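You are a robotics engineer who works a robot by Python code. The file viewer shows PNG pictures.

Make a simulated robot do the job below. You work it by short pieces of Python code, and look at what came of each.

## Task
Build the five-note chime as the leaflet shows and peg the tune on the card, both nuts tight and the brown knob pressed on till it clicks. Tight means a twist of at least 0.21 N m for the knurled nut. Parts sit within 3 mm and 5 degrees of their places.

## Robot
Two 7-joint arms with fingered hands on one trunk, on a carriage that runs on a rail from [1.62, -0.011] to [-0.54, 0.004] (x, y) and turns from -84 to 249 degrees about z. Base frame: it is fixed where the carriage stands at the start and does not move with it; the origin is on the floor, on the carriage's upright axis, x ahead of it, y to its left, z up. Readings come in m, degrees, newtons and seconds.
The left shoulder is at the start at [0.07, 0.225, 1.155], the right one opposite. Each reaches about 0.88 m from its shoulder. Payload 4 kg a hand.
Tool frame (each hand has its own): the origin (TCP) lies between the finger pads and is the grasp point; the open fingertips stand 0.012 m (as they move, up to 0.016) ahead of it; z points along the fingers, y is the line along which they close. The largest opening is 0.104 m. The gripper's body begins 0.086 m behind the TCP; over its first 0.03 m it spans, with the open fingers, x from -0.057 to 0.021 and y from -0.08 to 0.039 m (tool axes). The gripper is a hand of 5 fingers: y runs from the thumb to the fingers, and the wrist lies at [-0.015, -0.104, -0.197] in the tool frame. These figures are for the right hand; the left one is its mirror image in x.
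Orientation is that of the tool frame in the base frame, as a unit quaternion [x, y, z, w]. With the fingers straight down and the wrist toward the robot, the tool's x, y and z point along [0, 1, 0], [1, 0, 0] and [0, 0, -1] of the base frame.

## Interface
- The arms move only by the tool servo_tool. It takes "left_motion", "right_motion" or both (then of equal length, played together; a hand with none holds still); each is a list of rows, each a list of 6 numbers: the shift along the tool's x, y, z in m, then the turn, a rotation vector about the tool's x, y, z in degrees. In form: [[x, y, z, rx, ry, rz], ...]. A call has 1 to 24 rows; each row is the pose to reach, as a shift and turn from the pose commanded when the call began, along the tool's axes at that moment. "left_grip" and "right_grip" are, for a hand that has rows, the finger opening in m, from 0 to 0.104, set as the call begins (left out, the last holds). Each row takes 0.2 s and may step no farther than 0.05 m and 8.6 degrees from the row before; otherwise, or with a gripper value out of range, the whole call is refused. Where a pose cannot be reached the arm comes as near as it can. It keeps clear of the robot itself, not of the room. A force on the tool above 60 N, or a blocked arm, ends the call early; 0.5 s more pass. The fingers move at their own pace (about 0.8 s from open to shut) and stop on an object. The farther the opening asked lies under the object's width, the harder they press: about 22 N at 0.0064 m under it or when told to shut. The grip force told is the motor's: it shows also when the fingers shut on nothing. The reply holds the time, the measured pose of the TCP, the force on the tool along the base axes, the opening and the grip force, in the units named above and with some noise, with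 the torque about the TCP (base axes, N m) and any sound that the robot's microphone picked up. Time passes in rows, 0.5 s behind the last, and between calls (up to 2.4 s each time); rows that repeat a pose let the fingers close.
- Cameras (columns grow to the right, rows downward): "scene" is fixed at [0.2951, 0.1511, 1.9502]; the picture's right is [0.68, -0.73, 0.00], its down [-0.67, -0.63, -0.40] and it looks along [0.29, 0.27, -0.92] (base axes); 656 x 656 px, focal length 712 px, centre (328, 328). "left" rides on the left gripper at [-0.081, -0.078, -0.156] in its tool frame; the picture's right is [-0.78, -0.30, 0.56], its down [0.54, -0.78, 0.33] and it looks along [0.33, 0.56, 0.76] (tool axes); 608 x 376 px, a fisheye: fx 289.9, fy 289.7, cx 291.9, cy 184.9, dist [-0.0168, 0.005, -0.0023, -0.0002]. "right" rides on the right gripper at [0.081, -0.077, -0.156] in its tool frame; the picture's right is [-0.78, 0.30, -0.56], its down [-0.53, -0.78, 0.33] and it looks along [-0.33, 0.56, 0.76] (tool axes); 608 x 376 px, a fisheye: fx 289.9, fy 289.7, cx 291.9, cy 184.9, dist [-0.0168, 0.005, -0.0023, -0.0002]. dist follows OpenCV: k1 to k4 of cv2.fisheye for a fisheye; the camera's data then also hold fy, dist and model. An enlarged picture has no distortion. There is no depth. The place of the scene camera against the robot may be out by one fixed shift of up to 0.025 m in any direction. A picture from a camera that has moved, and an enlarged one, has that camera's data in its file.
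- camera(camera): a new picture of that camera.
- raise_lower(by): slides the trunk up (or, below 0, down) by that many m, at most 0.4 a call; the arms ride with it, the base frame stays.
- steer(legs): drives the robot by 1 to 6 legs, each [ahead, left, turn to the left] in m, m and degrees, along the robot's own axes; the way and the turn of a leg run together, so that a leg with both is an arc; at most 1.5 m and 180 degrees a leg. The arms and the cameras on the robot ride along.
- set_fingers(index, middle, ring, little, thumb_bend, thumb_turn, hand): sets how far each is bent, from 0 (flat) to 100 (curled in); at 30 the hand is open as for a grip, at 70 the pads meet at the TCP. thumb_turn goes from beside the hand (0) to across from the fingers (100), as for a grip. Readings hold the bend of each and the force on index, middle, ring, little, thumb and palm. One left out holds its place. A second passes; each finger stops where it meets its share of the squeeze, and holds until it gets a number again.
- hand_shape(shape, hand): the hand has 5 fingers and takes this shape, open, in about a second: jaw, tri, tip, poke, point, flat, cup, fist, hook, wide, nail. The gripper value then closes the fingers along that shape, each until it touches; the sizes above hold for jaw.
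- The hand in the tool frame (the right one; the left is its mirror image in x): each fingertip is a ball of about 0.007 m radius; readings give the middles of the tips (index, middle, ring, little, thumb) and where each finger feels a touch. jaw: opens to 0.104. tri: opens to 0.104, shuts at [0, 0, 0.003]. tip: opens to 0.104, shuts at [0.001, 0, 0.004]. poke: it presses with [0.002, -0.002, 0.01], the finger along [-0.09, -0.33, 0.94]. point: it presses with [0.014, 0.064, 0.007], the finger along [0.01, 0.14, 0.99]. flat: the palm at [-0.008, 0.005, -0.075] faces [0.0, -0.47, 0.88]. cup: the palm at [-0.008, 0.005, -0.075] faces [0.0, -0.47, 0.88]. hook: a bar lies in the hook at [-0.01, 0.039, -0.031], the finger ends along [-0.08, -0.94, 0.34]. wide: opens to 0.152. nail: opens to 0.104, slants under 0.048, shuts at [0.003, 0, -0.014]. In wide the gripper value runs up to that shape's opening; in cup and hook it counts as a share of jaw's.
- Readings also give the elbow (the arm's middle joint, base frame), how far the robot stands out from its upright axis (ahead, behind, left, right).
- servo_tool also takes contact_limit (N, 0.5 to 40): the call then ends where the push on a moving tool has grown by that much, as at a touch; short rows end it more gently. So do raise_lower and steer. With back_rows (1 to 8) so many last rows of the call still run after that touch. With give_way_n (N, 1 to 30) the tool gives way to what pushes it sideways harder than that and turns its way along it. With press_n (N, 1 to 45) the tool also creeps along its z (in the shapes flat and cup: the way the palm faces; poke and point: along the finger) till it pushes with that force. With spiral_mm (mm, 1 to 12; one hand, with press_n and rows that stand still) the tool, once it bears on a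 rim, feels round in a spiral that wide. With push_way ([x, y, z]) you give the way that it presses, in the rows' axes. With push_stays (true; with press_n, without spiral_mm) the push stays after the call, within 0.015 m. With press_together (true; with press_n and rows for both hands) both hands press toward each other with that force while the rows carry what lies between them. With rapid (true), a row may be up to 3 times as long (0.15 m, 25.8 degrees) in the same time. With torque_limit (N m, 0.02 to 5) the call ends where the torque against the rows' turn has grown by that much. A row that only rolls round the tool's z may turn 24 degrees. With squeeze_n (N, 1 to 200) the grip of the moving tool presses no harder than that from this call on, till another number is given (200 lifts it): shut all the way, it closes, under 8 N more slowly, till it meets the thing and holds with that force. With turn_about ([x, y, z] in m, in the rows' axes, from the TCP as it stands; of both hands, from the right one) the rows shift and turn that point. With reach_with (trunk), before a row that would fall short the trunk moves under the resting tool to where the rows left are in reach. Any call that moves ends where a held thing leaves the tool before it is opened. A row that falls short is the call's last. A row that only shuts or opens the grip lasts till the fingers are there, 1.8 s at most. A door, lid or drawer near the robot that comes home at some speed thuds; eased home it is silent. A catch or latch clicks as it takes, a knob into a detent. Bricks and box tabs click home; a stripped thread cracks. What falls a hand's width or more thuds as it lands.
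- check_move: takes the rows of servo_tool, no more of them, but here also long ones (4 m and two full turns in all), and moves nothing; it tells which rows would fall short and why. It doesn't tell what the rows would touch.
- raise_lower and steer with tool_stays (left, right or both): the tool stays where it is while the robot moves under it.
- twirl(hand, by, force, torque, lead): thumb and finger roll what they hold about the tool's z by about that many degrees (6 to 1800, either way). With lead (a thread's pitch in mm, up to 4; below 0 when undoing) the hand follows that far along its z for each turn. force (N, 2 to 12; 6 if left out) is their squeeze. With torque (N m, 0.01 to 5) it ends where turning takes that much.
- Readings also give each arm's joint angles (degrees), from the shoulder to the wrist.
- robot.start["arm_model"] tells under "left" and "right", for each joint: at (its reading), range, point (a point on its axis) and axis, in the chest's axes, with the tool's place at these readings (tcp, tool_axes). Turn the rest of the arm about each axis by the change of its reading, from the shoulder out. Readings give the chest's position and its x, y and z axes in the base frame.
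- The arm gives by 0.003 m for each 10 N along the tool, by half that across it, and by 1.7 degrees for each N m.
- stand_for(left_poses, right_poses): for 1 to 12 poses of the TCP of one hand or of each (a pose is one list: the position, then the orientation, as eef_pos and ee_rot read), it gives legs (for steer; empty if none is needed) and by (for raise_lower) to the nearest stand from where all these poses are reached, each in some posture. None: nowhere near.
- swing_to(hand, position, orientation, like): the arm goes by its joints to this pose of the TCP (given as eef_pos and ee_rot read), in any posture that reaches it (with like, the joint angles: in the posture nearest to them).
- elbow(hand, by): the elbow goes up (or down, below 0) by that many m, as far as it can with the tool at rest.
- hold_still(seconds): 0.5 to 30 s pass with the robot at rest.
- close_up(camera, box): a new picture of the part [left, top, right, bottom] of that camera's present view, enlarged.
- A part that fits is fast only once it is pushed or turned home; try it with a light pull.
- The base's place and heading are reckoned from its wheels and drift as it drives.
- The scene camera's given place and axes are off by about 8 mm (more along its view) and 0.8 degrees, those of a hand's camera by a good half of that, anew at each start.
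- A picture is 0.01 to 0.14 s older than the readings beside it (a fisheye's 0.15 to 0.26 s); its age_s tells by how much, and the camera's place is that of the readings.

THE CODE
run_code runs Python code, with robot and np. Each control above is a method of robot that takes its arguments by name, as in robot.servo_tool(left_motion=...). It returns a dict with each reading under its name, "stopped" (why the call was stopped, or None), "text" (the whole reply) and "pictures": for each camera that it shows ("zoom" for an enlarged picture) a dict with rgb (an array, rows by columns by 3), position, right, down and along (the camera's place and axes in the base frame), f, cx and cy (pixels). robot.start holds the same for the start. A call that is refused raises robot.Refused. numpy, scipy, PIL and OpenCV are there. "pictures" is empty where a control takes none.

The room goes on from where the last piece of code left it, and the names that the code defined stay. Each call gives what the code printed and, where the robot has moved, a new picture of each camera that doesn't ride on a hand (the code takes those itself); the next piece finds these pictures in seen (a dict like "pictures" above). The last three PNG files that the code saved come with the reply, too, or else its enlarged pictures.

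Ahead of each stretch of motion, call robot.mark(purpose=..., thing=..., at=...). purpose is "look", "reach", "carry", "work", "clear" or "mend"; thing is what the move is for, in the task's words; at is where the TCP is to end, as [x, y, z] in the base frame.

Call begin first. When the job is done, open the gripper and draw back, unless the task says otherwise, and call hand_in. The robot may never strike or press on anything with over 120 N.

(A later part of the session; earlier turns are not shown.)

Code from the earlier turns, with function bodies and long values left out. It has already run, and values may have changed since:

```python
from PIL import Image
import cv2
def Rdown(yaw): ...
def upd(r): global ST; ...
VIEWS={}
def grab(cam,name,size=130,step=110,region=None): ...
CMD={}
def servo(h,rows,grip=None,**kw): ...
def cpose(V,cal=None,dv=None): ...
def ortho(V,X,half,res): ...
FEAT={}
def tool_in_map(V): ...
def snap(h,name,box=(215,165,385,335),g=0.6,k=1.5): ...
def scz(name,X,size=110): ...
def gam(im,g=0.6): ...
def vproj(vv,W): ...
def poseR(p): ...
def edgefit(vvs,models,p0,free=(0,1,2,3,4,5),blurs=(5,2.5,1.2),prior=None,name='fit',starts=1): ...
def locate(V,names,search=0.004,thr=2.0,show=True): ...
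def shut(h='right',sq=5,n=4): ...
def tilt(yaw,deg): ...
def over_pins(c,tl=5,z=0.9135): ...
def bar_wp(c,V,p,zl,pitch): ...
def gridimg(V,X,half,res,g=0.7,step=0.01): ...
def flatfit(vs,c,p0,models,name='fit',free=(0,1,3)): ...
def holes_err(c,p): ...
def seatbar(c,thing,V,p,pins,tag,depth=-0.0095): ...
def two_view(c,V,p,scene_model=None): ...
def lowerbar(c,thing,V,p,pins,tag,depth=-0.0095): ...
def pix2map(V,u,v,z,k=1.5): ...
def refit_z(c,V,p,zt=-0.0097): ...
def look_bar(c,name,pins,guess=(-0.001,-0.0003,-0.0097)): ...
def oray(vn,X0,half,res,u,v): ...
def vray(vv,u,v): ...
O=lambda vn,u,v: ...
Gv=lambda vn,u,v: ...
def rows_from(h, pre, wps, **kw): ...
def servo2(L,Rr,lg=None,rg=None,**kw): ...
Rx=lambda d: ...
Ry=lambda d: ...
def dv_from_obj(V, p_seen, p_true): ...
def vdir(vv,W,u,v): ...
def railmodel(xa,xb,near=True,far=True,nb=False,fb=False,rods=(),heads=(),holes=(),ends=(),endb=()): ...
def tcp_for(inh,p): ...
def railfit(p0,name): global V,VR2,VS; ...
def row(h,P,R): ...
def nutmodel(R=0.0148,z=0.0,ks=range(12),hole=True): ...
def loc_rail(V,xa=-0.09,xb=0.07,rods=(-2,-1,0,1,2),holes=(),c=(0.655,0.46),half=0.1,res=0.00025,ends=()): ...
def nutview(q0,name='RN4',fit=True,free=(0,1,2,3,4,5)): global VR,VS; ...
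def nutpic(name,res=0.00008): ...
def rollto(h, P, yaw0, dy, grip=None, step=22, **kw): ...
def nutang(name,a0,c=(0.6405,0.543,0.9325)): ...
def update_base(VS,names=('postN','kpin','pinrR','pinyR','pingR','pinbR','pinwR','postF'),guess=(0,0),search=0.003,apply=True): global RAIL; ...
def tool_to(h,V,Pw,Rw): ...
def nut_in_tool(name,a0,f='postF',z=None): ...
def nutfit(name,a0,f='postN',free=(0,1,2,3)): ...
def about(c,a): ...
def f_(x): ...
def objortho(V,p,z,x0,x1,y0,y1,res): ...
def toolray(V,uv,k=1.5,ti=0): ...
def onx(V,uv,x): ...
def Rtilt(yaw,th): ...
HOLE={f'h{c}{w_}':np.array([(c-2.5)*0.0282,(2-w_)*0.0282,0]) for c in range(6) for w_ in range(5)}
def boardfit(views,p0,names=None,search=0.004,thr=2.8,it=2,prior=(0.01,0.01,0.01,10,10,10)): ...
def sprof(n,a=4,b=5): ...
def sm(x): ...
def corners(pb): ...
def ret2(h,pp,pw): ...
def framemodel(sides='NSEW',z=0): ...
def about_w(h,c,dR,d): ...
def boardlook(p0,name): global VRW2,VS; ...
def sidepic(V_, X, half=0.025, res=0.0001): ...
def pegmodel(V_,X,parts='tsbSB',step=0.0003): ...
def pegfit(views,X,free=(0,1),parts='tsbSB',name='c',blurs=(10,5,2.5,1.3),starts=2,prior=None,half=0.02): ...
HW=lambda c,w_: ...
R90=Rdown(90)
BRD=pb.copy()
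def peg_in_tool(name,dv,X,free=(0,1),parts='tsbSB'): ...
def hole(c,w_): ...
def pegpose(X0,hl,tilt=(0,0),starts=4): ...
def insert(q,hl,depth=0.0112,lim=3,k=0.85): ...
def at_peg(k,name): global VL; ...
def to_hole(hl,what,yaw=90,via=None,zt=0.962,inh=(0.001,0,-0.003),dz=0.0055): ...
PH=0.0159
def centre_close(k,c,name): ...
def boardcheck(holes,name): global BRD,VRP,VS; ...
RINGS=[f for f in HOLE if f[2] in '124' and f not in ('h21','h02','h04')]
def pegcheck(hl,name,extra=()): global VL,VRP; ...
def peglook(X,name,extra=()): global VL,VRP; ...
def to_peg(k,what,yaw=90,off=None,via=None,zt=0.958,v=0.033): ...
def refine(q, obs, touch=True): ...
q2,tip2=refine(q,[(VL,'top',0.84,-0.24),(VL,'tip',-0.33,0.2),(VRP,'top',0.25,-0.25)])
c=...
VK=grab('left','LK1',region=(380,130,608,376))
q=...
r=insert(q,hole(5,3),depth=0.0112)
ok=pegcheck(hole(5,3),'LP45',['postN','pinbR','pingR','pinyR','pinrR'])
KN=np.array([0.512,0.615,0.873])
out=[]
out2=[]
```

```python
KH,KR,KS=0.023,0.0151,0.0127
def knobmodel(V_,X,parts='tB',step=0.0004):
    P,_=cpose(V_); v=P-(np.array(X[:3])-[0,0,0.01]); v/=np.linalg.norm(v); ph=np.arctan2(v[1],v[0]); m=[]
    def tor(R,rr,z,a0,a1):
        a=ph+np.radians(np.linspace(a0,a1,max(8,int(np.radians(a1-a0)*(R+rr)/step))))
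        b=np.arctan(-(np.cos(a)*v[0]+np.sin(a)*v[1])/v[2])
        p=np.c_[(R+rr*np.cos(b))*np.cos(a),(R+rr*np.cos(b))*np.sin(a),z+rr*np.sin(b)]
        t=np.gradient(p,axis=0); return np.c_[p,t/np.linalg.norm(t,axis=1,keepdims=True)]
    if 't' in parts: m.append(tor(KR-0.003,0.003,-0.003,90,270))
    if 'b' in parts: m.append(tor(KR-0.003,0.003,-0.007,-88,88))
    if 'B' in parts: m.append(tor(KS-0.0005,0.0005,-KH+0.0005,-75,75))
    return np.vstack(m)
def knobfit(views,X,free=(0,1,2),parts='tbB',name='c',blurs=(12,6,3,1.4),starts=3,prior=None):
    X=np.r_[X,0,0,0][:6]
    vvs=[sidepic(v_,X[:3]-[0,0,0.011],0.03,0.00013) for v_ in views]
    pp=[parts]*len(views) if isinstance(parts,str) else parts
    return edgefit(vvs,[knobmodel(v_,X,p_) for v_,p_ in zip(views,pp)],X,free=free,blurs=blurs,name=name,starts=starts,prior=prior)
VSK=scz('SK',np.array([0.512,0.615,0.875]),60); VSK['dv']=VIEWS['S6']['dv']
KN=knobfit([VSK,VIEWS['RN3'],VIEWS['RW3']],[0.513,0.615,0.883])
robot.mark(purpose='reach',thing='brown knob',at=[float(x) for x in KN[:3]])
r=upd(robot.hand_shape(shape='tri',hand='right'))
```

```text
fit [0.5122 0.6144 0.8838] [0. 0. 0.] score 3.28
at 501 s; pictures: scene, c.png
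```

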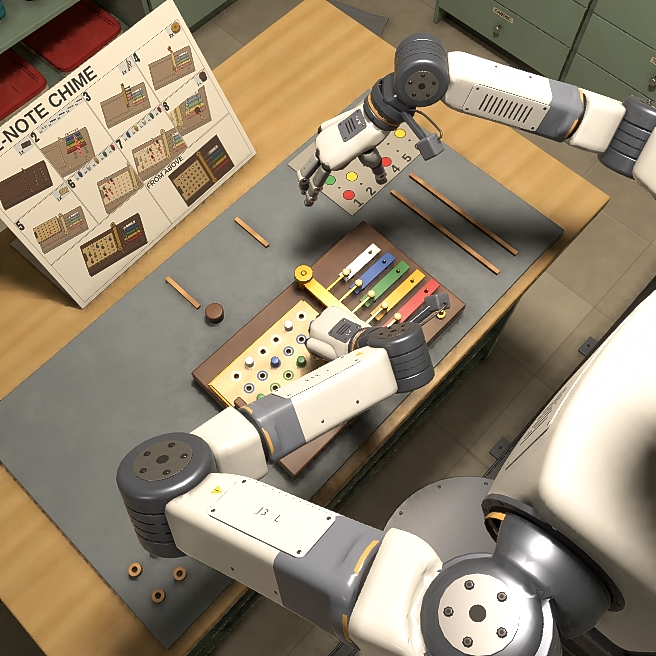

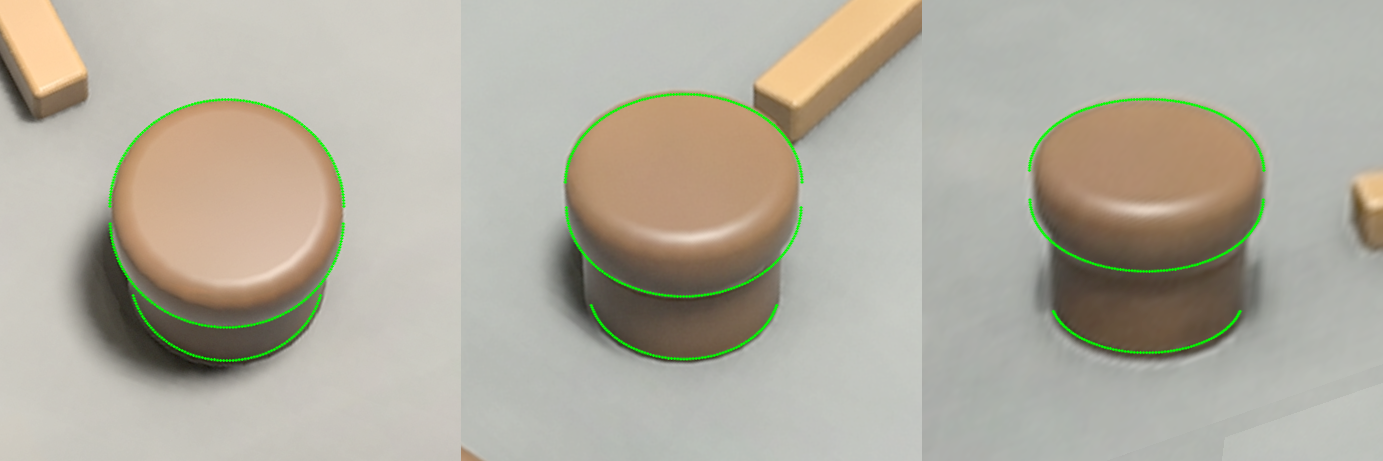

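```python
KH=0.0237; KIN=np.array([0.0003,0.0012,-0.001]); Rk=Rdown(150)
Pa=KN[:3]-Rk@KIN+np.array([0.0,0.0005,-0.0003])
robot.mark(purpose='reach',thing='brown knob',at=[float(x) for x in Pa])
P0,R0=CMD['left']
L=[np.zeros(6),np.zeros(6)]+rows_from('left',(0.003,0.011,0.024),[(np.r_[P0[:2]-[0.02,0],0.975],R90),((0.28,0.44,1.02),R90)],v=0.04,w=6,rnd=0.03)
Rr=[np.zeros(6)]*6+rows_from('right',(),[(np.r_[Pa[:2]+[0.03,0],0.975],Rk),(np.r_[Pa[:2],0.92],Rk),(Pa,Rk)],v=0.032,w=6,rnd=0.03)
print(len(L),len(Rr))
n=max(len(L),len(Rr)); pad=lambda A:[[float(x) for x in r_] for r_ in list(A)+[A[-1]]*(n-len(A))]
t=robot.check_move(left_motion=pad(L),right_motion=pad(Rr))['text']; print(t[:200])
if t.startswith('every'):
    r=servo2(L,Rr,lg=0.024,rg=0.046)
    print(r['right_fingertips'])
    VR=grab('right','RK1',region=(0,100,350,376))
    locate(VR,RINGS,thr=3.0,show=False)
    Pm,Rm=tool_in_map(VR); q=knobfit([VR],KN[:3],free=(0,1)); c=Rm.T@(q[:3]-Pm); print('knob in tool',c*1000)
```

```text
18 20
every row is in reach
left fingertips at the last pose, as now bent (base frame): [[0.289, 0.447, 1.016], [0.271, 0.446, 1.016], [0.255, 0.433, 1.085], [0.243, 0.432, 1.09], [0.28, 0.427, 1.017]]
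righ
t506.1 left pos [0.2815 0.4394 1.0212] yaw 90.11 tilt [0.11 0.11] F [0.4, -0.6, -0.7] T [0.01, 0.04, 0.0] open 0.0233 gf 0.0 ff [0.0, 0.0, 0.1, 0.1, 0.0, 0.0] stop: None
   extra {"left joints allow a turn about the tool's z of": [220.0, -110.0], "right joints allow a turn about the tool's z of": [70.0, -30.0]}
t506.1 right pos [0.513  0.6176 0.882 ] yaw 149.08 tilt [-0.17  0.3 ] F [0.0, -0.7, -0.3] T [0.02, -0.03, 0.0] open 0.0447 gf 0.1 ff [0.1, 0.1, 0.0, 0.1, 0.1, 0.0] stop: None
   extra {"left joints allow a turn about the tool's z of": [220.0, -110.0], "right joints allow a turn about the tool's z of": [70.0, -30.0]}
[[0.0083, 0.0311, 0.004], [-0.0089, 0.0296, 0.0032], [-0.0253, -0.008, -0.0555], [-0.036, -0.0076, -0.0622], [0.001, -0.0311, 0.002]]
RK1 9 tiles 13.5s [0.5403 0.5088 1.0384]
locate {'h01': 0.07, 'h11': 0.05, 'h12': 0.03, 'h31': 0.06, 'h41': 0.07} dv [-1.9 -0.6  0.5] [-0.02 -0.02 -0.06]
fit [0.5126 0.6149 0.8838] [0. 0. 0.] score 3.65
knob in tool [ 2.8507 -0.5119  0.1682]
at 506 s; pictures: scene, c.png
```

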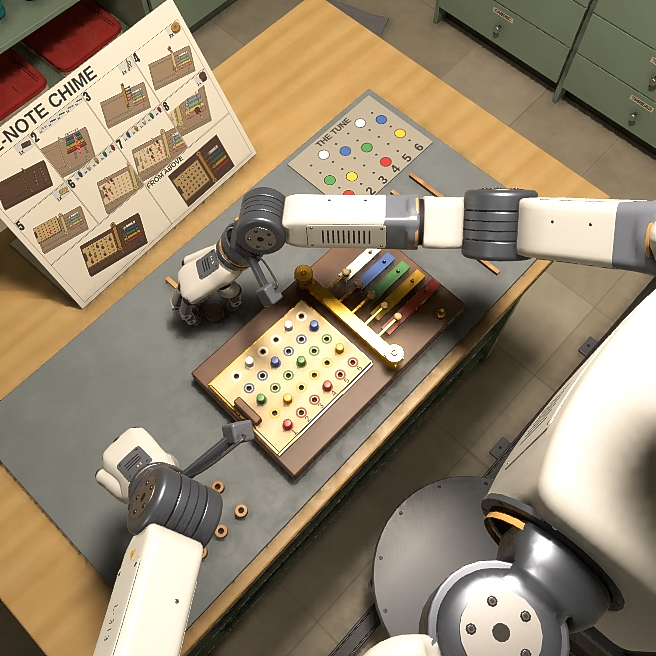

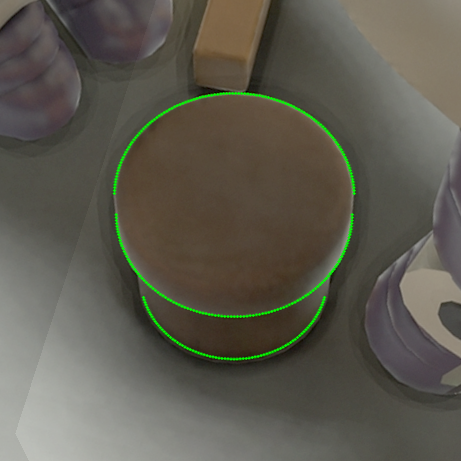

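```python
TUNE=['h02','h04','h10','h13','h21','h32','h34','h40','h51','h53']
VS=grab('scene','S25',size=110,step=100,region=(190,210,470,480)); VS['dv']=VIEWS['S6']['dv']
VL=grab('left','LF1',region=(330,40,608,300)); 
RINGS=[f for f in HOLE if f[2] in '124' and f not in TUNE]
locate(VL,RINGS,thr=2.8,show=False)
BRD=boardfit([VS,VL],BRD,names=[f for f in HOLE if f not in TUNE],search=0.003,it=2,thr=3.2); corners(BRD)
for f in HOLE: FEAT[f]=poseR(BRD)@HOLE[f]+BRD[:3]
ims=[]
import io,contextlib
for f in TUNE:
    with contextlib.redirect_stdout(io.StringIO()):
        q_=pegfit([VS,VL],FEAT[f]+[0,0,PH],free=(0,1,2),parts='tsb',blurs=(5,2.5,1.3),half=0.015)
    print(f,np.round((q_[:3]-FEAT[f]-[0,0,PH])*1000,1)); ims.append(np.array(Image.open('c.png')))
while len(ims)%3: ims.append(ims[0]*0)
Image.fromarray(np.vstack([np.hstack(ims[i:i+3]) for i in range(0,len(ims),3)])).save('d.png')
a=ortho(VS,[0.53,0.443,0.905],(0.13,0.1),0.00033)[0]; b=ortho(VIEWS['S1'],[0.93,0.67,0.8628],(0.13,0.1),0.00033)[0]
Image.fromarray(gam(np.hstack([a,b]))).save('a.png')
update_base(VS,apply=True)
```

```text
S25 9 tiles 8.6s [0.2951 0.1511 1.9502]
LF1 9 tiles 12.8s [0.3613 0.3607 1.1748]
locate {'h01': 0.04, 'h11': 0.05, 'h12': 0.03, 'h14': 0.03, 'h22': 0.01, 'h24': 0.05, 'h31': 0.06} dv [-0.3 -1.2  0.5] [-0.07 -0.07  0.2 ]
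board [0.5262 0.4426 0.9016] [-0.8   0.05  0.02] 20 res [0.1  0.16]
(-0.1068, -0.0755) [ 0.2 -0.1 -0.6]
(-0.1068, 0.0755) [-0.4 -0.  -0.5]
(0.0902, -0.0755) [ 0.2  0.7 -0.7]
(0.0902, 0.0755) [-0.4  0.7 -0.7]
h02 [-0.1  0.6 -1.4]
h04 [ 0.2  0.1 -1. ]
h10 [ 0.2 -0.4 -0.2]
h13 [-0.3 -0.  -0.7]
h21 [-0.3 -0.2 -0.3]
h32 [ 0.1 -0.3 -0.2]
h34 [-0.5 -0.2 -0.1]
h40 [-0.4 -0.5  0.2]
h51 [-0.2 -0.6  0.8]
h53 [-0.2  0.2  0.5]
base moved [0.07 0.03 0.04] res [ 0.05 -0.06 -0.45 -0.14 -0.01  0.03  0.07  0.04 -0.05  0.05  0.05  0.08 -0.01  0.11  0.1  -0.14]
at 506 s; pictures: d.png, a.png, sh.png
```

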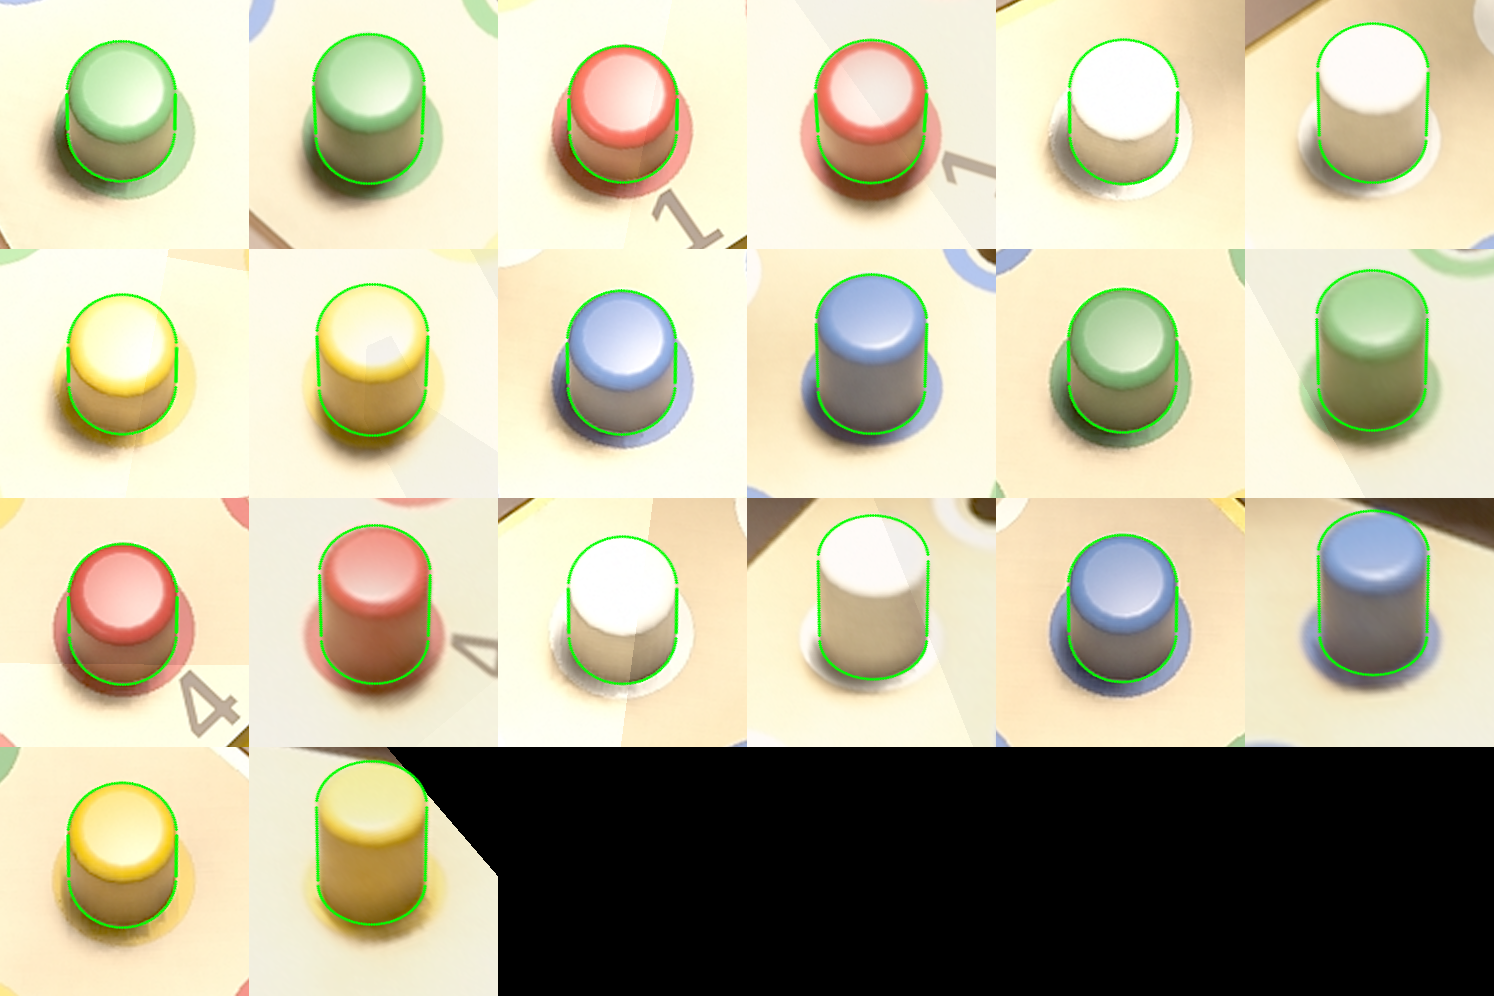

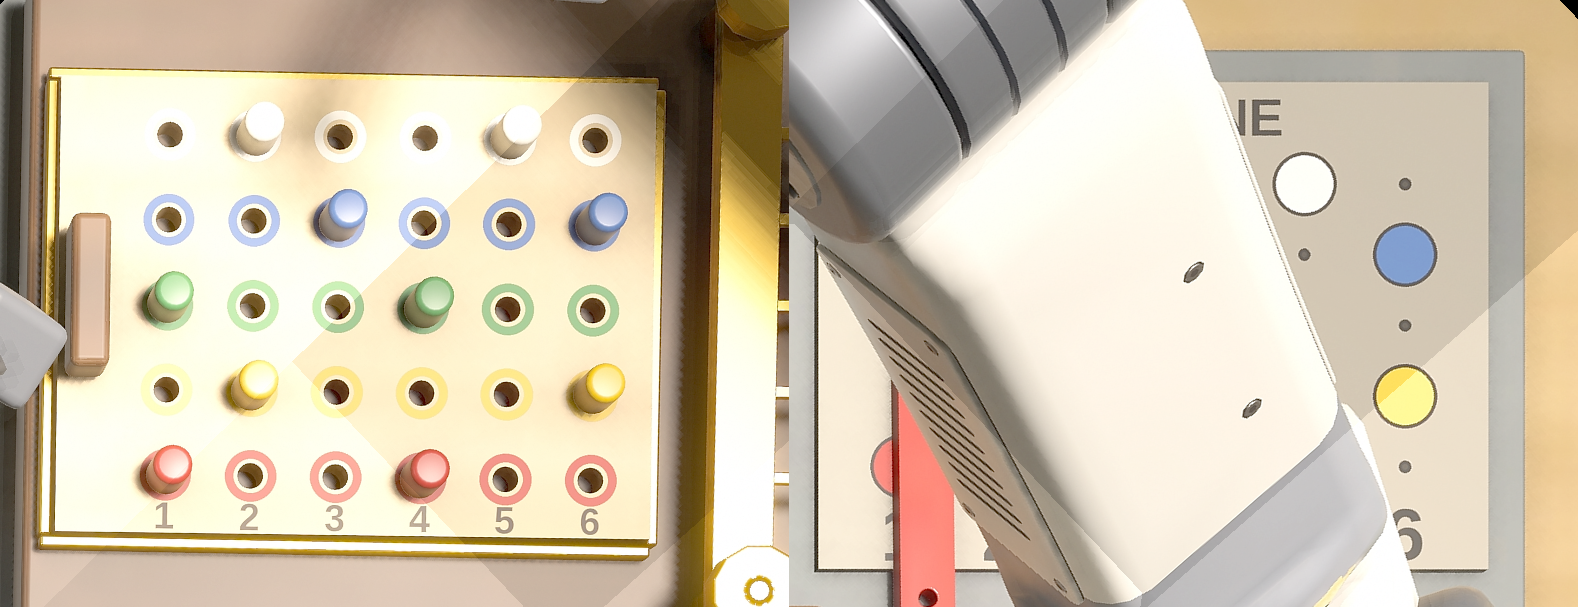

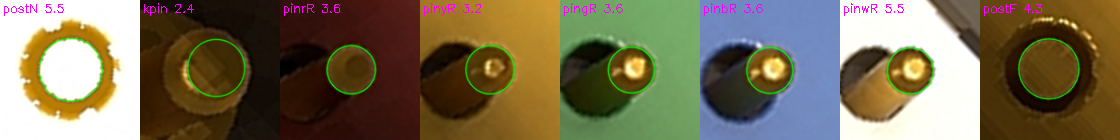

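```python
e=c-KIN
r=servo('right',[np.r_[e*0.55,0,0,0],np.r_[e*0.9,0,0,0]])
v_=snap('right','RK2',[235,195,335,295]); v_['dv']=VR['dv']; Pm,Rm=tool_in_map(v_); q=knobfit([v_],q[:3],free=(0,1)); print('knob in tool',Rm.T@(q[:3]-Pm)*1000)
r=servo('right',[np.zeros(6)]*4,grip=0.0,squeeze_n=200); print(r['right_fingertips'])
VR=grab('right','RK3',region=(0,100,350,376)); locate(VR,RINGS,thr=3.0,show=False)
Pm,Rm=tool_in_map(VR); q=knobfit([VR],q[:3],free=(0,1)); kin=Rm.T@(q[:3]-Pm); print('knob in tool',kin*1000, FEAT['kpin'])
tg=FEAT['kpin']+np.array([0,0,0.005+KH])-Rk@kin
rows=rows_from('right',(0.003,0.012,0.028),[(np.r_[CMD['right'][0][:2]+[0.004,-0.004],0.985],Rk),(np.r_[tg[:2]+[-0.015,0.017],0.982],Rk),(tg,Rk)],v=0.036,w=6,rnd=0.03)
t=robot.check_move(right_motion=[[float(x) for x in r_] for r_ in rows])['text']; print(len(rows),t[:100])
```

```text
t506.8 right pos [0.5142 0.615  0.8806] yaw 149.08 tilt [-0.07  0.36] F [0.3, -0.6, 0.2] T [-0.01, 0.03, 0.03] open 0.0447 gf 0.0 ff [0.0, 0.0, 0.0, 0.1, 0.0, 0.1] stop: None
   extra {"right joints allow a turn about the tool's z of": [70.0, -30.0]}
fit [0.5136 0.6137 0.8838] [0. 0. 0.] score 4.08
knob in tool [ 1.1272  0.7763 -1.9458]
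t508.6 right pos [0.5138 0.6151 0.8808] yaw 149.08 tilt [-0.07  0.36] F [0.3, -0.9, 1.0] T [0.02, 0.02, -0.02] open 0.0204 gf 22.1 ff [9.8, 9.7, 0.0, 0.0, 20.1, 0.1] stop: None
   extra {'left_mean force': [0.11, 0.16, -0.08], 'right_mean force': [-0.05, -0.11, 0.79], 'right_touch': [[0.0077, 0.013, 0.0039], [-0.0075, 0.0136, 0.0041], None, None, [0.0, -0.0132, 0.0028]], "right joints allow a turn about the tool's z of": [70.0, -30.0]}
[[0.0095, 0.0167, 0.0037], [-0.0084, 0.0179, 0.0043], [-0.0256, -0.007, -0.0617], [-0.0362, -0.0083, -0.0677], [0.0003, -0.0178, 0.0028]]
RK3 9 tiles 13.1s [0.5412 0.5057 1.0365]
locate {'h01': 0.03, 'h11': 0.03, 'h12': 0.01, 'h31': 0.01} dv [-2.5 -0.4 -1.1] [-0.    0.02  0.01]
fit [0.5124 0.615  0.8838] [0. 0. 0.] score 2.68
knob in tool [ 0.2339  1.1728 -3.3244] [0.756  0.3409 0.9088]
20 every row is in reach
right fingertips at the last pose, as now bent (base frame): [[0.734, 0.34, 0.
at 509 s; pictures: scene, snap.png, c.png
```

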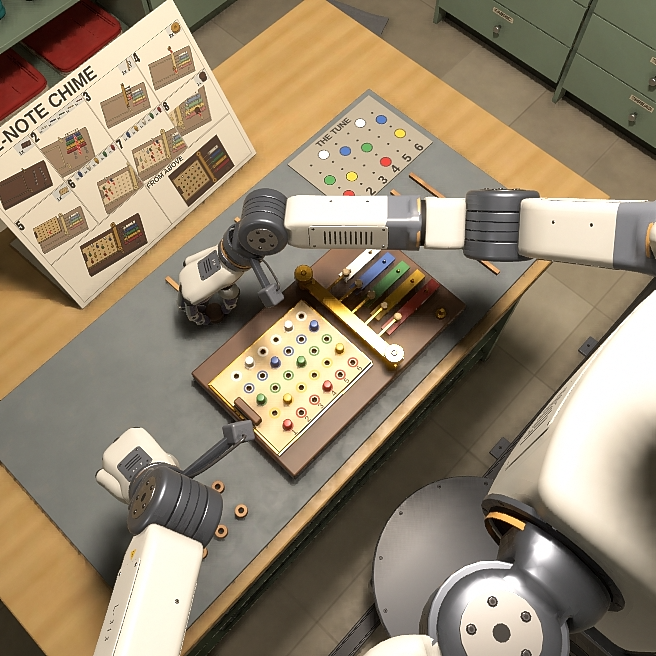

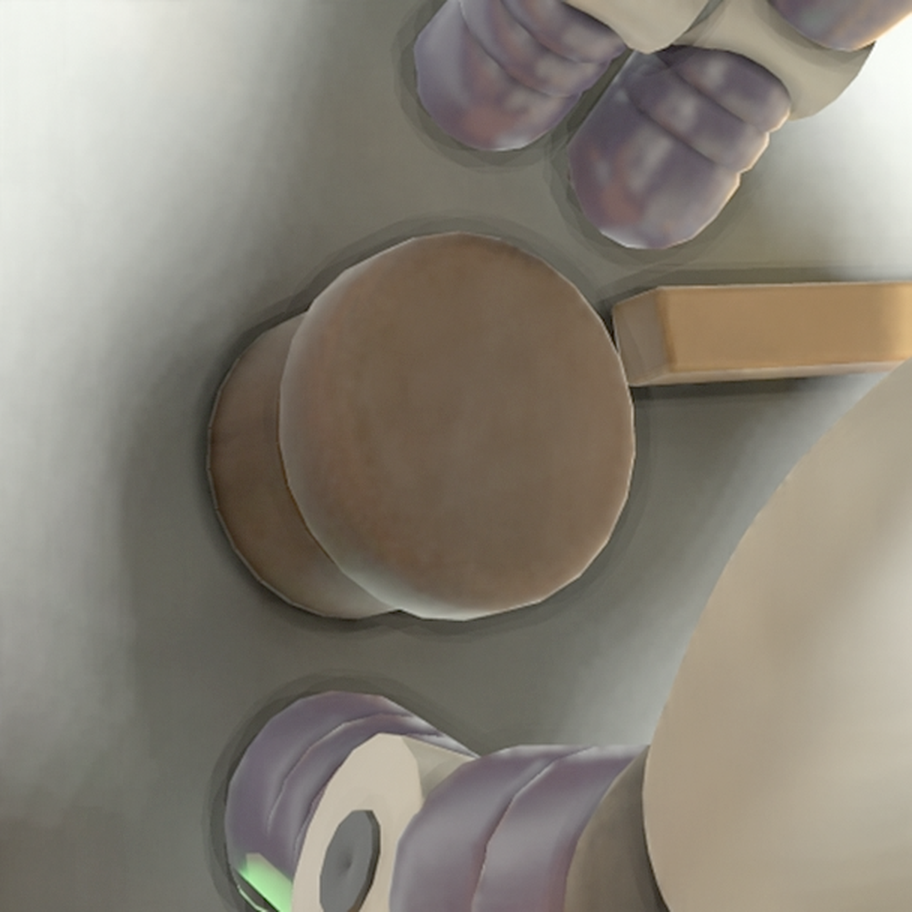

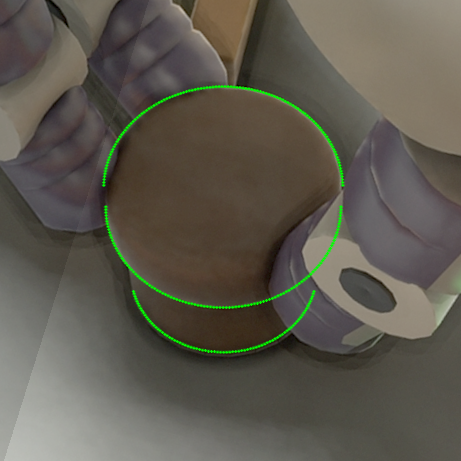

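```python
print(tg, len(rows))
print(np.round(np.array(rows),4))
print(CMD['right'])
print(kin, KH, FEAT['kpin'])
```

```text
[0.7571 0.3405 0.9341] 20
[[ 0.      0.     -0.003   0.      0.      0.    ]
 [ 0.      0.     -0.012   0.      0.      0.    ]
 [ 0.      0.     -0.028   0.      0.      0.    ]
 [ 0.0002 -0.0008 -0.0397  0.     -0.      0.    ]
 [ 0.0007 -0.0025 -0.063   0.     -0.      0.    ]
 [ 0.0032 -0.0107 -0.0946  0.     -0.      0.    ]
 [ 0.0129 -0.0404 -0.1032  0.     -0.      0.    ]
 [ 0.0233 -0.0722 -0.1029  0.     -0.      0.    ]
 [ 0.0337 -0.104  -0.1026  0.     -0.      0.    ]
 [ 0.0441 -0.1358 -0.1023  0.     -0.      0.    ]
 [ 0.0545 -0.1675 -0.102   0.     -0.      0.    ]
 [ 0.0649 -0.1993 -0.1017  0.     -0.      0.    ]
 [ 0.0753 -0.2311 -0.1014  0.     -0.      0.    ]
 [ 0.0856 -0.2629 -0.1011  0.     -0.      0.    ]
 [ 0.096  -0.2947 -0.1008  0.     -0.      0.    ]
 [ 0.1059 -0.3246 -0.0917  0.     -0.      0.    ]
 [ 0.1104 -0.3382 -0.0714  0.     -0.      0.    ]
 [ 0.1123 -0.3439 -0.0587  0.     -0.      0.    ]
 [ 0.1131 -0.3462 -0.0536  0.     -0.      0.    ]
 [ 0.1132 -0.3466 -0.0527  0.     -0.      0.    ]]
(array([0.5136, 0.6118, 0.8814]), array([[-0.5  , -0.866,  0.   ],
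       [-0.866,  0.5  , -0.   ],
       [ 0.   ,  0.   , -1.   ]]))
[ 0.0002  0.0012 -0.0033] 0.0237 [0.756  0.3409 0.9088]
at 509 s; pictures: none, as the robot has not moved
```

```python
robot.mark(purpose='carry',thing='brown knob',at=[float(x) for x in tg])
r=servo('right',rows)
print(r['text'])
VK1=grab('right','K1',size=130,step=110,region=(130,100,450,376))
scz('KS1',[0.756,0.341,0.92],size=90)
Image.fromarray(VK1['full']['rgb']).resize((1216,752),Image.LANCZOS).save('a.png')
Image.fromarray(VIEWS['KS1']['tiles'][0]['rgb']).save('b.png')
```

```text
t513.1 right pos [0.7537 0.3402 0.9342] yaw 149.08 tilt [-0.07  0.36] F [-0.2, -0.4, -0.3] T [-0.02, 0.0, -0.03] open 0.0208 gf 21.7 ff [10.7, 11.1, 0.0, 0.0, 20.4, 0.0] stop: None
   extra {'right_touch': [[0.0072, 0.0126, 0.004], [-0.0074, 0.014, 0.0048], None, None, [0.0, -0.0133, 0.0038]], "right joints allow a turn about the tool's z of": [130.0, -240.0]}
time: 513.1
left_eef_pos: [0.2816, 0.4394, 1.0211]
left_ee_rot: [-0.001, 1.0, 0.001, -0.001]
left_ft_force: [0.5, -0.8, -0.2]
left_torque: [0.01, 0.0, 0.0]
left_opening: 0.0233
left_grasp_force: 0.1
left_shape: tri
left_bend: [60.0, 61.0, 95.0, 96.0, 60.0, 100.0]
left_finger forces: [0.1, 0.0, 0.1, 0.1, 0.0, 0.0]
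left_fingertips: [[-0.0093, 0.0195, 0.0037], [0.0091, 0.019, 0.0043], [0.0245, -0.007, -0.0552], [0.036, -0.0079, -0.0612], [-0.0007, -0.0207, 0.0031]]
left_joint angles: [86.9, 78.0, -112.8, 129.5, 35.1, -52.8, 71.3]
left_elbow: [0.0359, 0.1361, 1.3305]
right_eef_pos: [0.7537, 0.3402, 0.9342]
right_ee_rot: [-0.493, 0.87, 0.001, -0.003]
right_ft_force: [-0.2, -0.4, -0.3]
right_torque: [-0.02, 0.0, -0.03]
right_opening: 0.0208
right_grasp_force: 21.7
right_shape: tri
right_bend: [63.0, 62.0, 100.0, 100.0, 61.0, 100.0]
right_finger forces: [10.7, 11.1, 0.0, 0.0, 20.4, 0.0]
right_fingertips: [[0.0088, 0.0169, 0.0036], [-0.0093, 0.0173, 0.003], [-0.0249, -0.0031, -0.0653], [-0.0366, -0.0067, -0.0713], [0.0003, -0.0178, 0.0028]]
right_touch: [[0.0072, 0.0126, 0.004], [-0.0074, 0.014, 0.0048], -, -, [0.0, -0.0133, 0.0038]]
right_joint angles: [4.9, 60.9, -41.1, 130.9, 48.1, -49.0, -3.9]
right_elbow: [1.1109, 0.1114, 1.1675]
right joints allow a turn about the tool's z of: [130.0, -240.0]
trunk travel left (down, up): [-0.836, 0.104]
robot x, y, heading: [0.5971, -0.0025, 91.5]
stands out: [0.509, 0.228, 1.36, 1.248]
chest position: [0.5956, -0.0031, 1.3417]
chest axes: [[-0.0289, 0.9996, -0.0001], [-0.9996, -0.0289, 0.0], [0.0, 0.0001, 1.0]]
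K1 9 tiles 17.0s [0.7793 0.2315 1.0889]
at 513 s; pictures: scene, a.png, b.png
```

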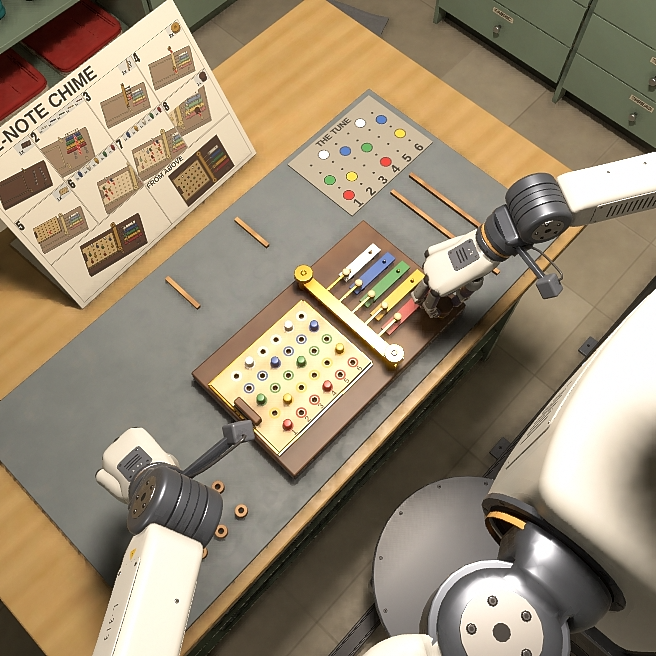

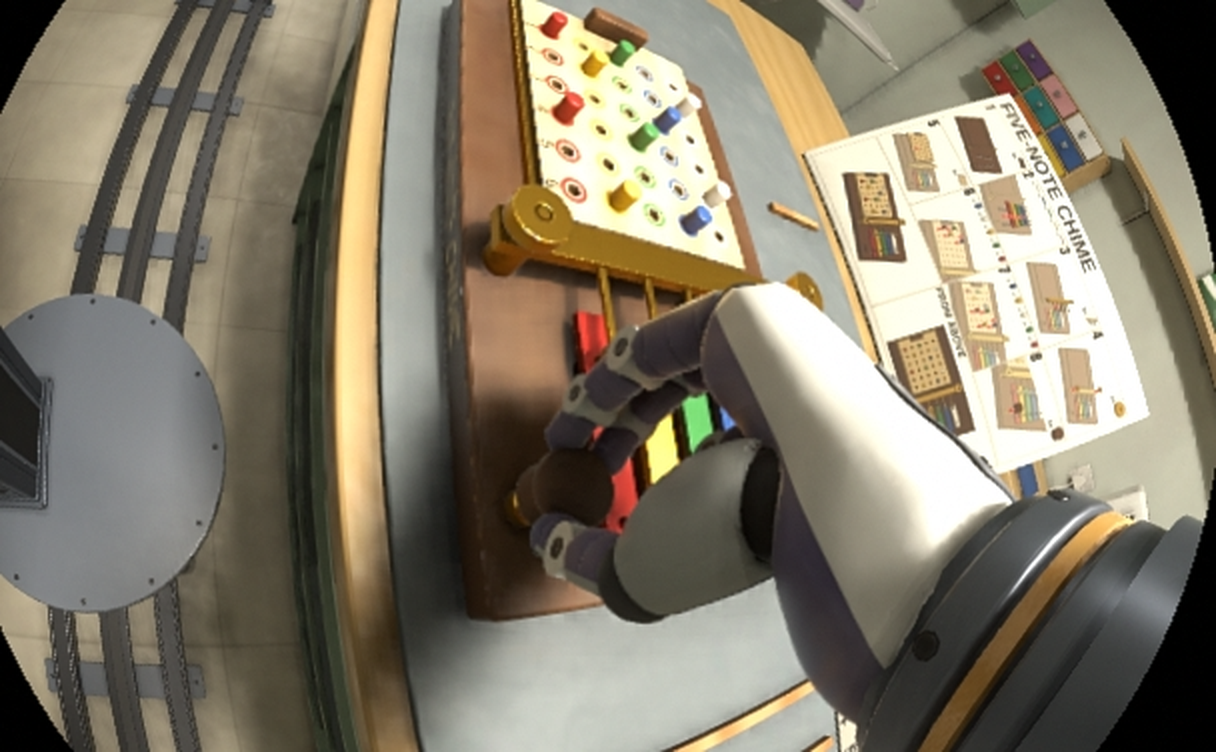

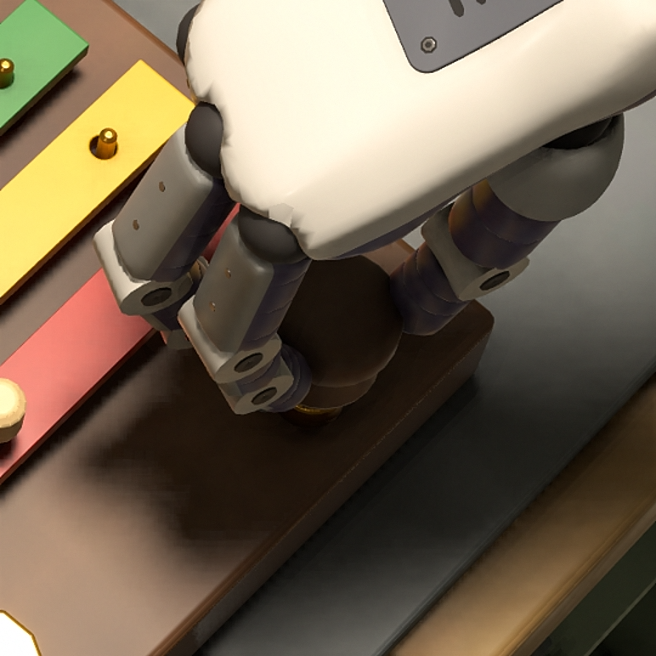

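```python
print([k for k in FEAT])
VIEWS['KS1']['dv']=VIEWS['S6']['dv']
VK2=grab('right','K2',size=110,step=95,region=(215,0,415,320))
names=[k for k in FEAT if k.startswith('pin') or k in('postN','postF')]+list(RINGS)
locate(VK2,names)
print(tool_in_map(VK2))
```

```text
['b1', 'b2', 'c13', 'c40', 'c51', 'fNE', 'fNW', 'fSE', 'fSW', 'g1', 'g2', 'h00', 'h04', 'h54', 'kpin', 'nutA', 'nutB', 'postF', 'postN', 'r1', 'rail1', 'rail2', 'ringF5', 'w2', 'c00', 'c01', 'c10', 'c11', 'c12', 'c14', 'c20', 'c21', 'c22', 'c24', 'c30', 'c31', 'c34', 'c41', 'c42', 'c43', 'c44', 'c50', 'c52', 'c53', 'c54', 'h01', 'h02', 'h21', 'h22', 'h24', 'h31', 'h32', 'h34', 'h51', 'h52', 'w1', 'y1', 'y2', 'r2', 'grbL', 'grbR', 'grgL', 'grgR', 'grrL', 'grrR', 'grwL', 'grwR', 'gryL', 'gryR', 'pinbL', 'pinbR', 'pingL', 'pingR', 'pinrL', 'pinrR', 'pinwL', 'pinwR', 'pinyL', 'pinyR', 'h03', 'h10', 'h11', 'h12', 'h13', 'h14', 'h20', 'h23', 'h30', 'h33', 'h40', 'h41', 'h42', 'h43', 'h44', 'h50', 'h53']
K2 8 tiles 12.1s [0.7793 0.2315 1.0889]
locate {'postF': 0.48, 'postN': 0.4, 'h01': 0.1, 'h11': 0.06, 'h12': 0.06, 'h14': 0.08, 'h22': 0.04, 'h24': 0.02, 'h31': 0.04, 'h41': 0.15, 'h42': 0.16, 'h44': 0.15, 'h52': 0.15, 'h54': 0.15} dv [ 1.5 -2.3 -0.2] [ 0.07 -0.05  0.07]
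(array([0.7557, 0.3386, 0.9338]), array([[-0.5106, -0.8598, -0.0058],
       [-0.8598,  0.5106, -0.0007],
       [ 0.0036,  0.0046, -1.    ]]))
at 513 s; pictures: sh.png
```

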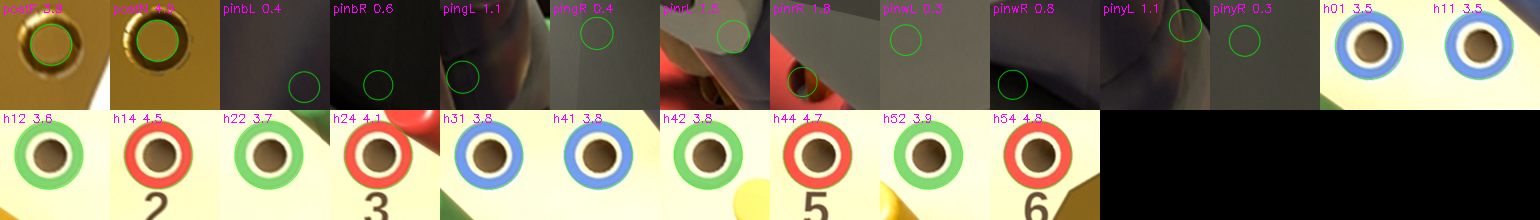

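```python
Pt,Rt=tool_in_map(VK2)
X0=Pt+Rt@kin
print('pred',X0)
pk=knobfit([VK2,VIEWS['KS1']],X0,free=(0,1,2),parts='tbB',name='c',blurs=(8,4,2,1.4))
print('knob - pin',(pk[:3]-FEAT['kpin'])*1000)
out=[]
for V in (VK2,VIEWS['KS1']):
    vv=sidepic(V,[0.756,0.341,0.91],0.03,0.0001)
    im=(255*(vv['img']/255.)**0.45).astype(np.uint8).copy()
    a=np.linspace(0,2*np.pi,40)
    for z,rad in ((0.8975,0.008),(0.8905,0.008)):
        W=np.c_[FEAT['kpin'][0]+rad*np.cos(a),FEAT['kpin'][1]+rad*np.sin(a),0*a+z]
        for u,v in vproj(vv,W): cv2.circle(im,(int(u*16),int(v*16)),14,(0,255,0),-1,cv2.LINE_AA,4)
    out.append(im)
Image.fromarray(np.hstack(out)).save('d.png')
```

```text
pred [0.7545 0.339  0.9371]
fit [0.7549 0.3395 0.936 ] [0. 0. 0.] score 2.11
knob - pin [-1.1378 -1.3342 27.266 ]
at 513 s; pictures: c.png, d.png
```

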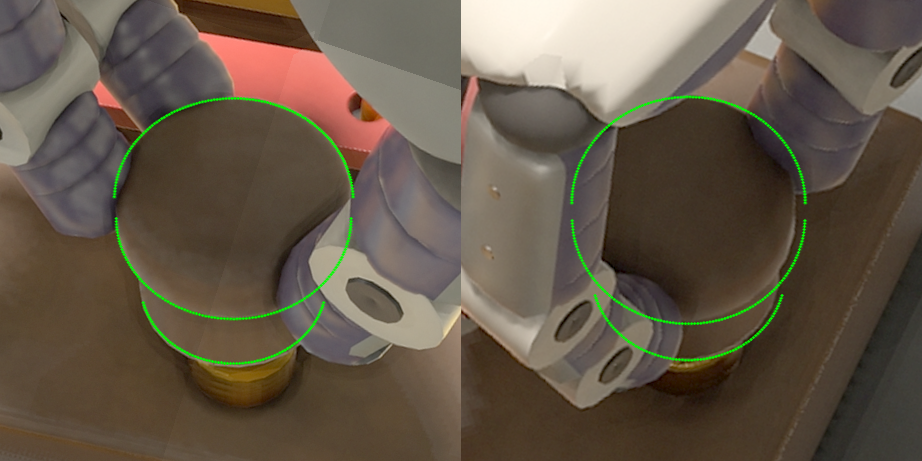

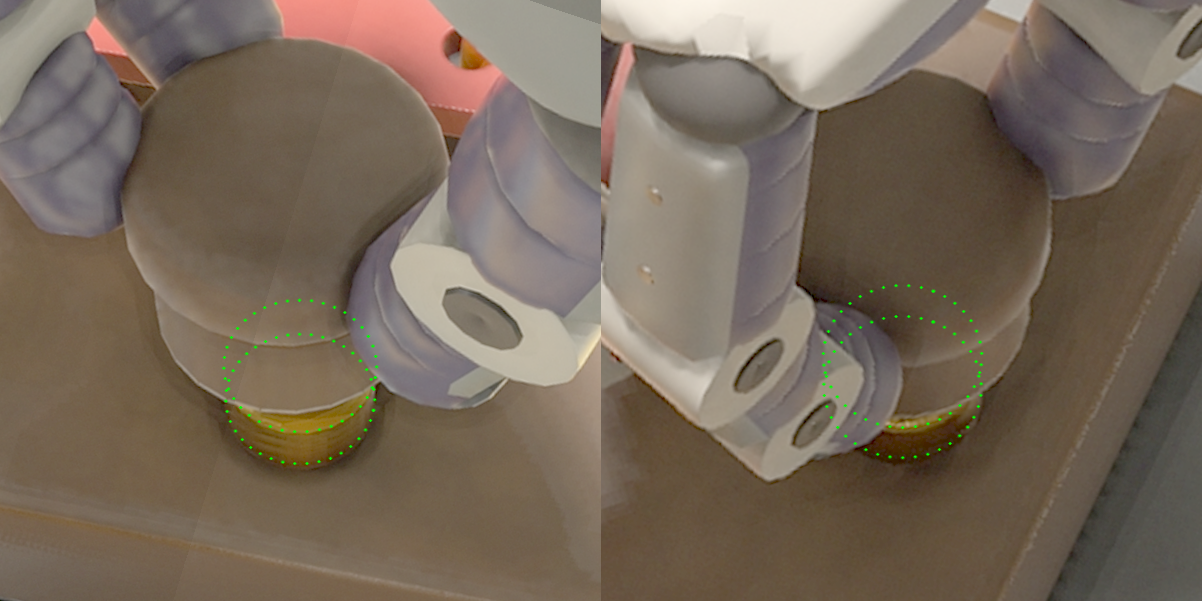

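```python
def torarc(V_,X,R,rr,z,a0,a1,step=0.0004):
    P,_=cpose(V_); v=P-(np.array(X[:3])+[0,0,z]); v/=np.linalg.norm(v); ph=np.arctan2(v[1],v[0])
    a=ph+np.radians(np.linspace(a0,a1,max(8,int(np.radians(a1-a0)*(R+rr)/step))))
    b=np.arctan(-(np.cos(a)*v[0]+np.sin(a)*v[1])/v[2])
    p=np.c_[(R+rr*np.cos(b))*np.cos(a),(R+rr*np.cos(b))*np.sin(a),z+rr*np.sin(b)]
    t=np.gradient(p,axis=0); return np.c_[p,t/np.linalg.norm(t,axis=1,keepdims=True)]
def kmod(V,X,arcs):
    m=[]
    for k,a0,a1 in arcs:
        if k=='t': m.append(torarc(V,X,KR-0.003,0.003,-0.003,a0,a1))
        if k=='b': m.append(torarc(V,X,KR-0.003,0.003,-0.007,a0,a1))
        if k=='B': m.append(torarc(V,X,KS-0.0005,0.0005,-KH+0.0005,a0,a1))
    return np.vstack(m)
VS_=VIEWS['KS1']
X=np.r_[0.7546,0.340,0.936,0,0,0]
vv1=sidepic(VK2,X[:3]-[0,0,0.014],0.03,0.0001); vv2=sidepic(VS_,X[:3]-[0,0,0.014],0.03,0.0001)
m1=kmod(VK2,X,[('t',100,270),('b',-88,0),('B',-75,35)]); m2=kmod(VS_,X,[('t',130,180),('b',20,88),('B',0,75)])
p1=edgefit([vv1,vv2],[m1,m2],X,free=(0,1,2),blurs=(8,4,2,1.4),name='c',starts=3)
p2=edgefit([vv1,vv2],[m1,m2],p1,free=(0,1,2,3,4),blurs=(4,2,1.4),name='d',starts=1)
Xc=np.r_[FEAT['kpin'][:2],0.8905,0,0,0]
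mc1=torarc(VK2,Xc,0.008,0.0,0,-80,80); mc2=torarc(VS_,Xc,0.008,0.0,0,-30,80)
pc=edgefit([vv1,vv2],[mc1,mc2],Xc,free=(0,1),blurs=(4,2,1.4),name='e')
print((p1[:3]-pc[:3])*1000,(p1[:3]-FEAT['kpin'])*1000)
```

```text
fit [0.7549 0.3396 0.9359] [0. 0. 0.] score 2.83
fit [0.7549 0.3395 0.936 ] [-3.93  0.73  0.  ] score 2.88
fit [0.756  0.3409 0.8905] [0. 0. 0.] score 1.40
[-1.1262 -1.2673 45.384 ] [-1.1423 -1.2452 27.1115]
at 513 s; pictures: c.png, d.png, e.png
```

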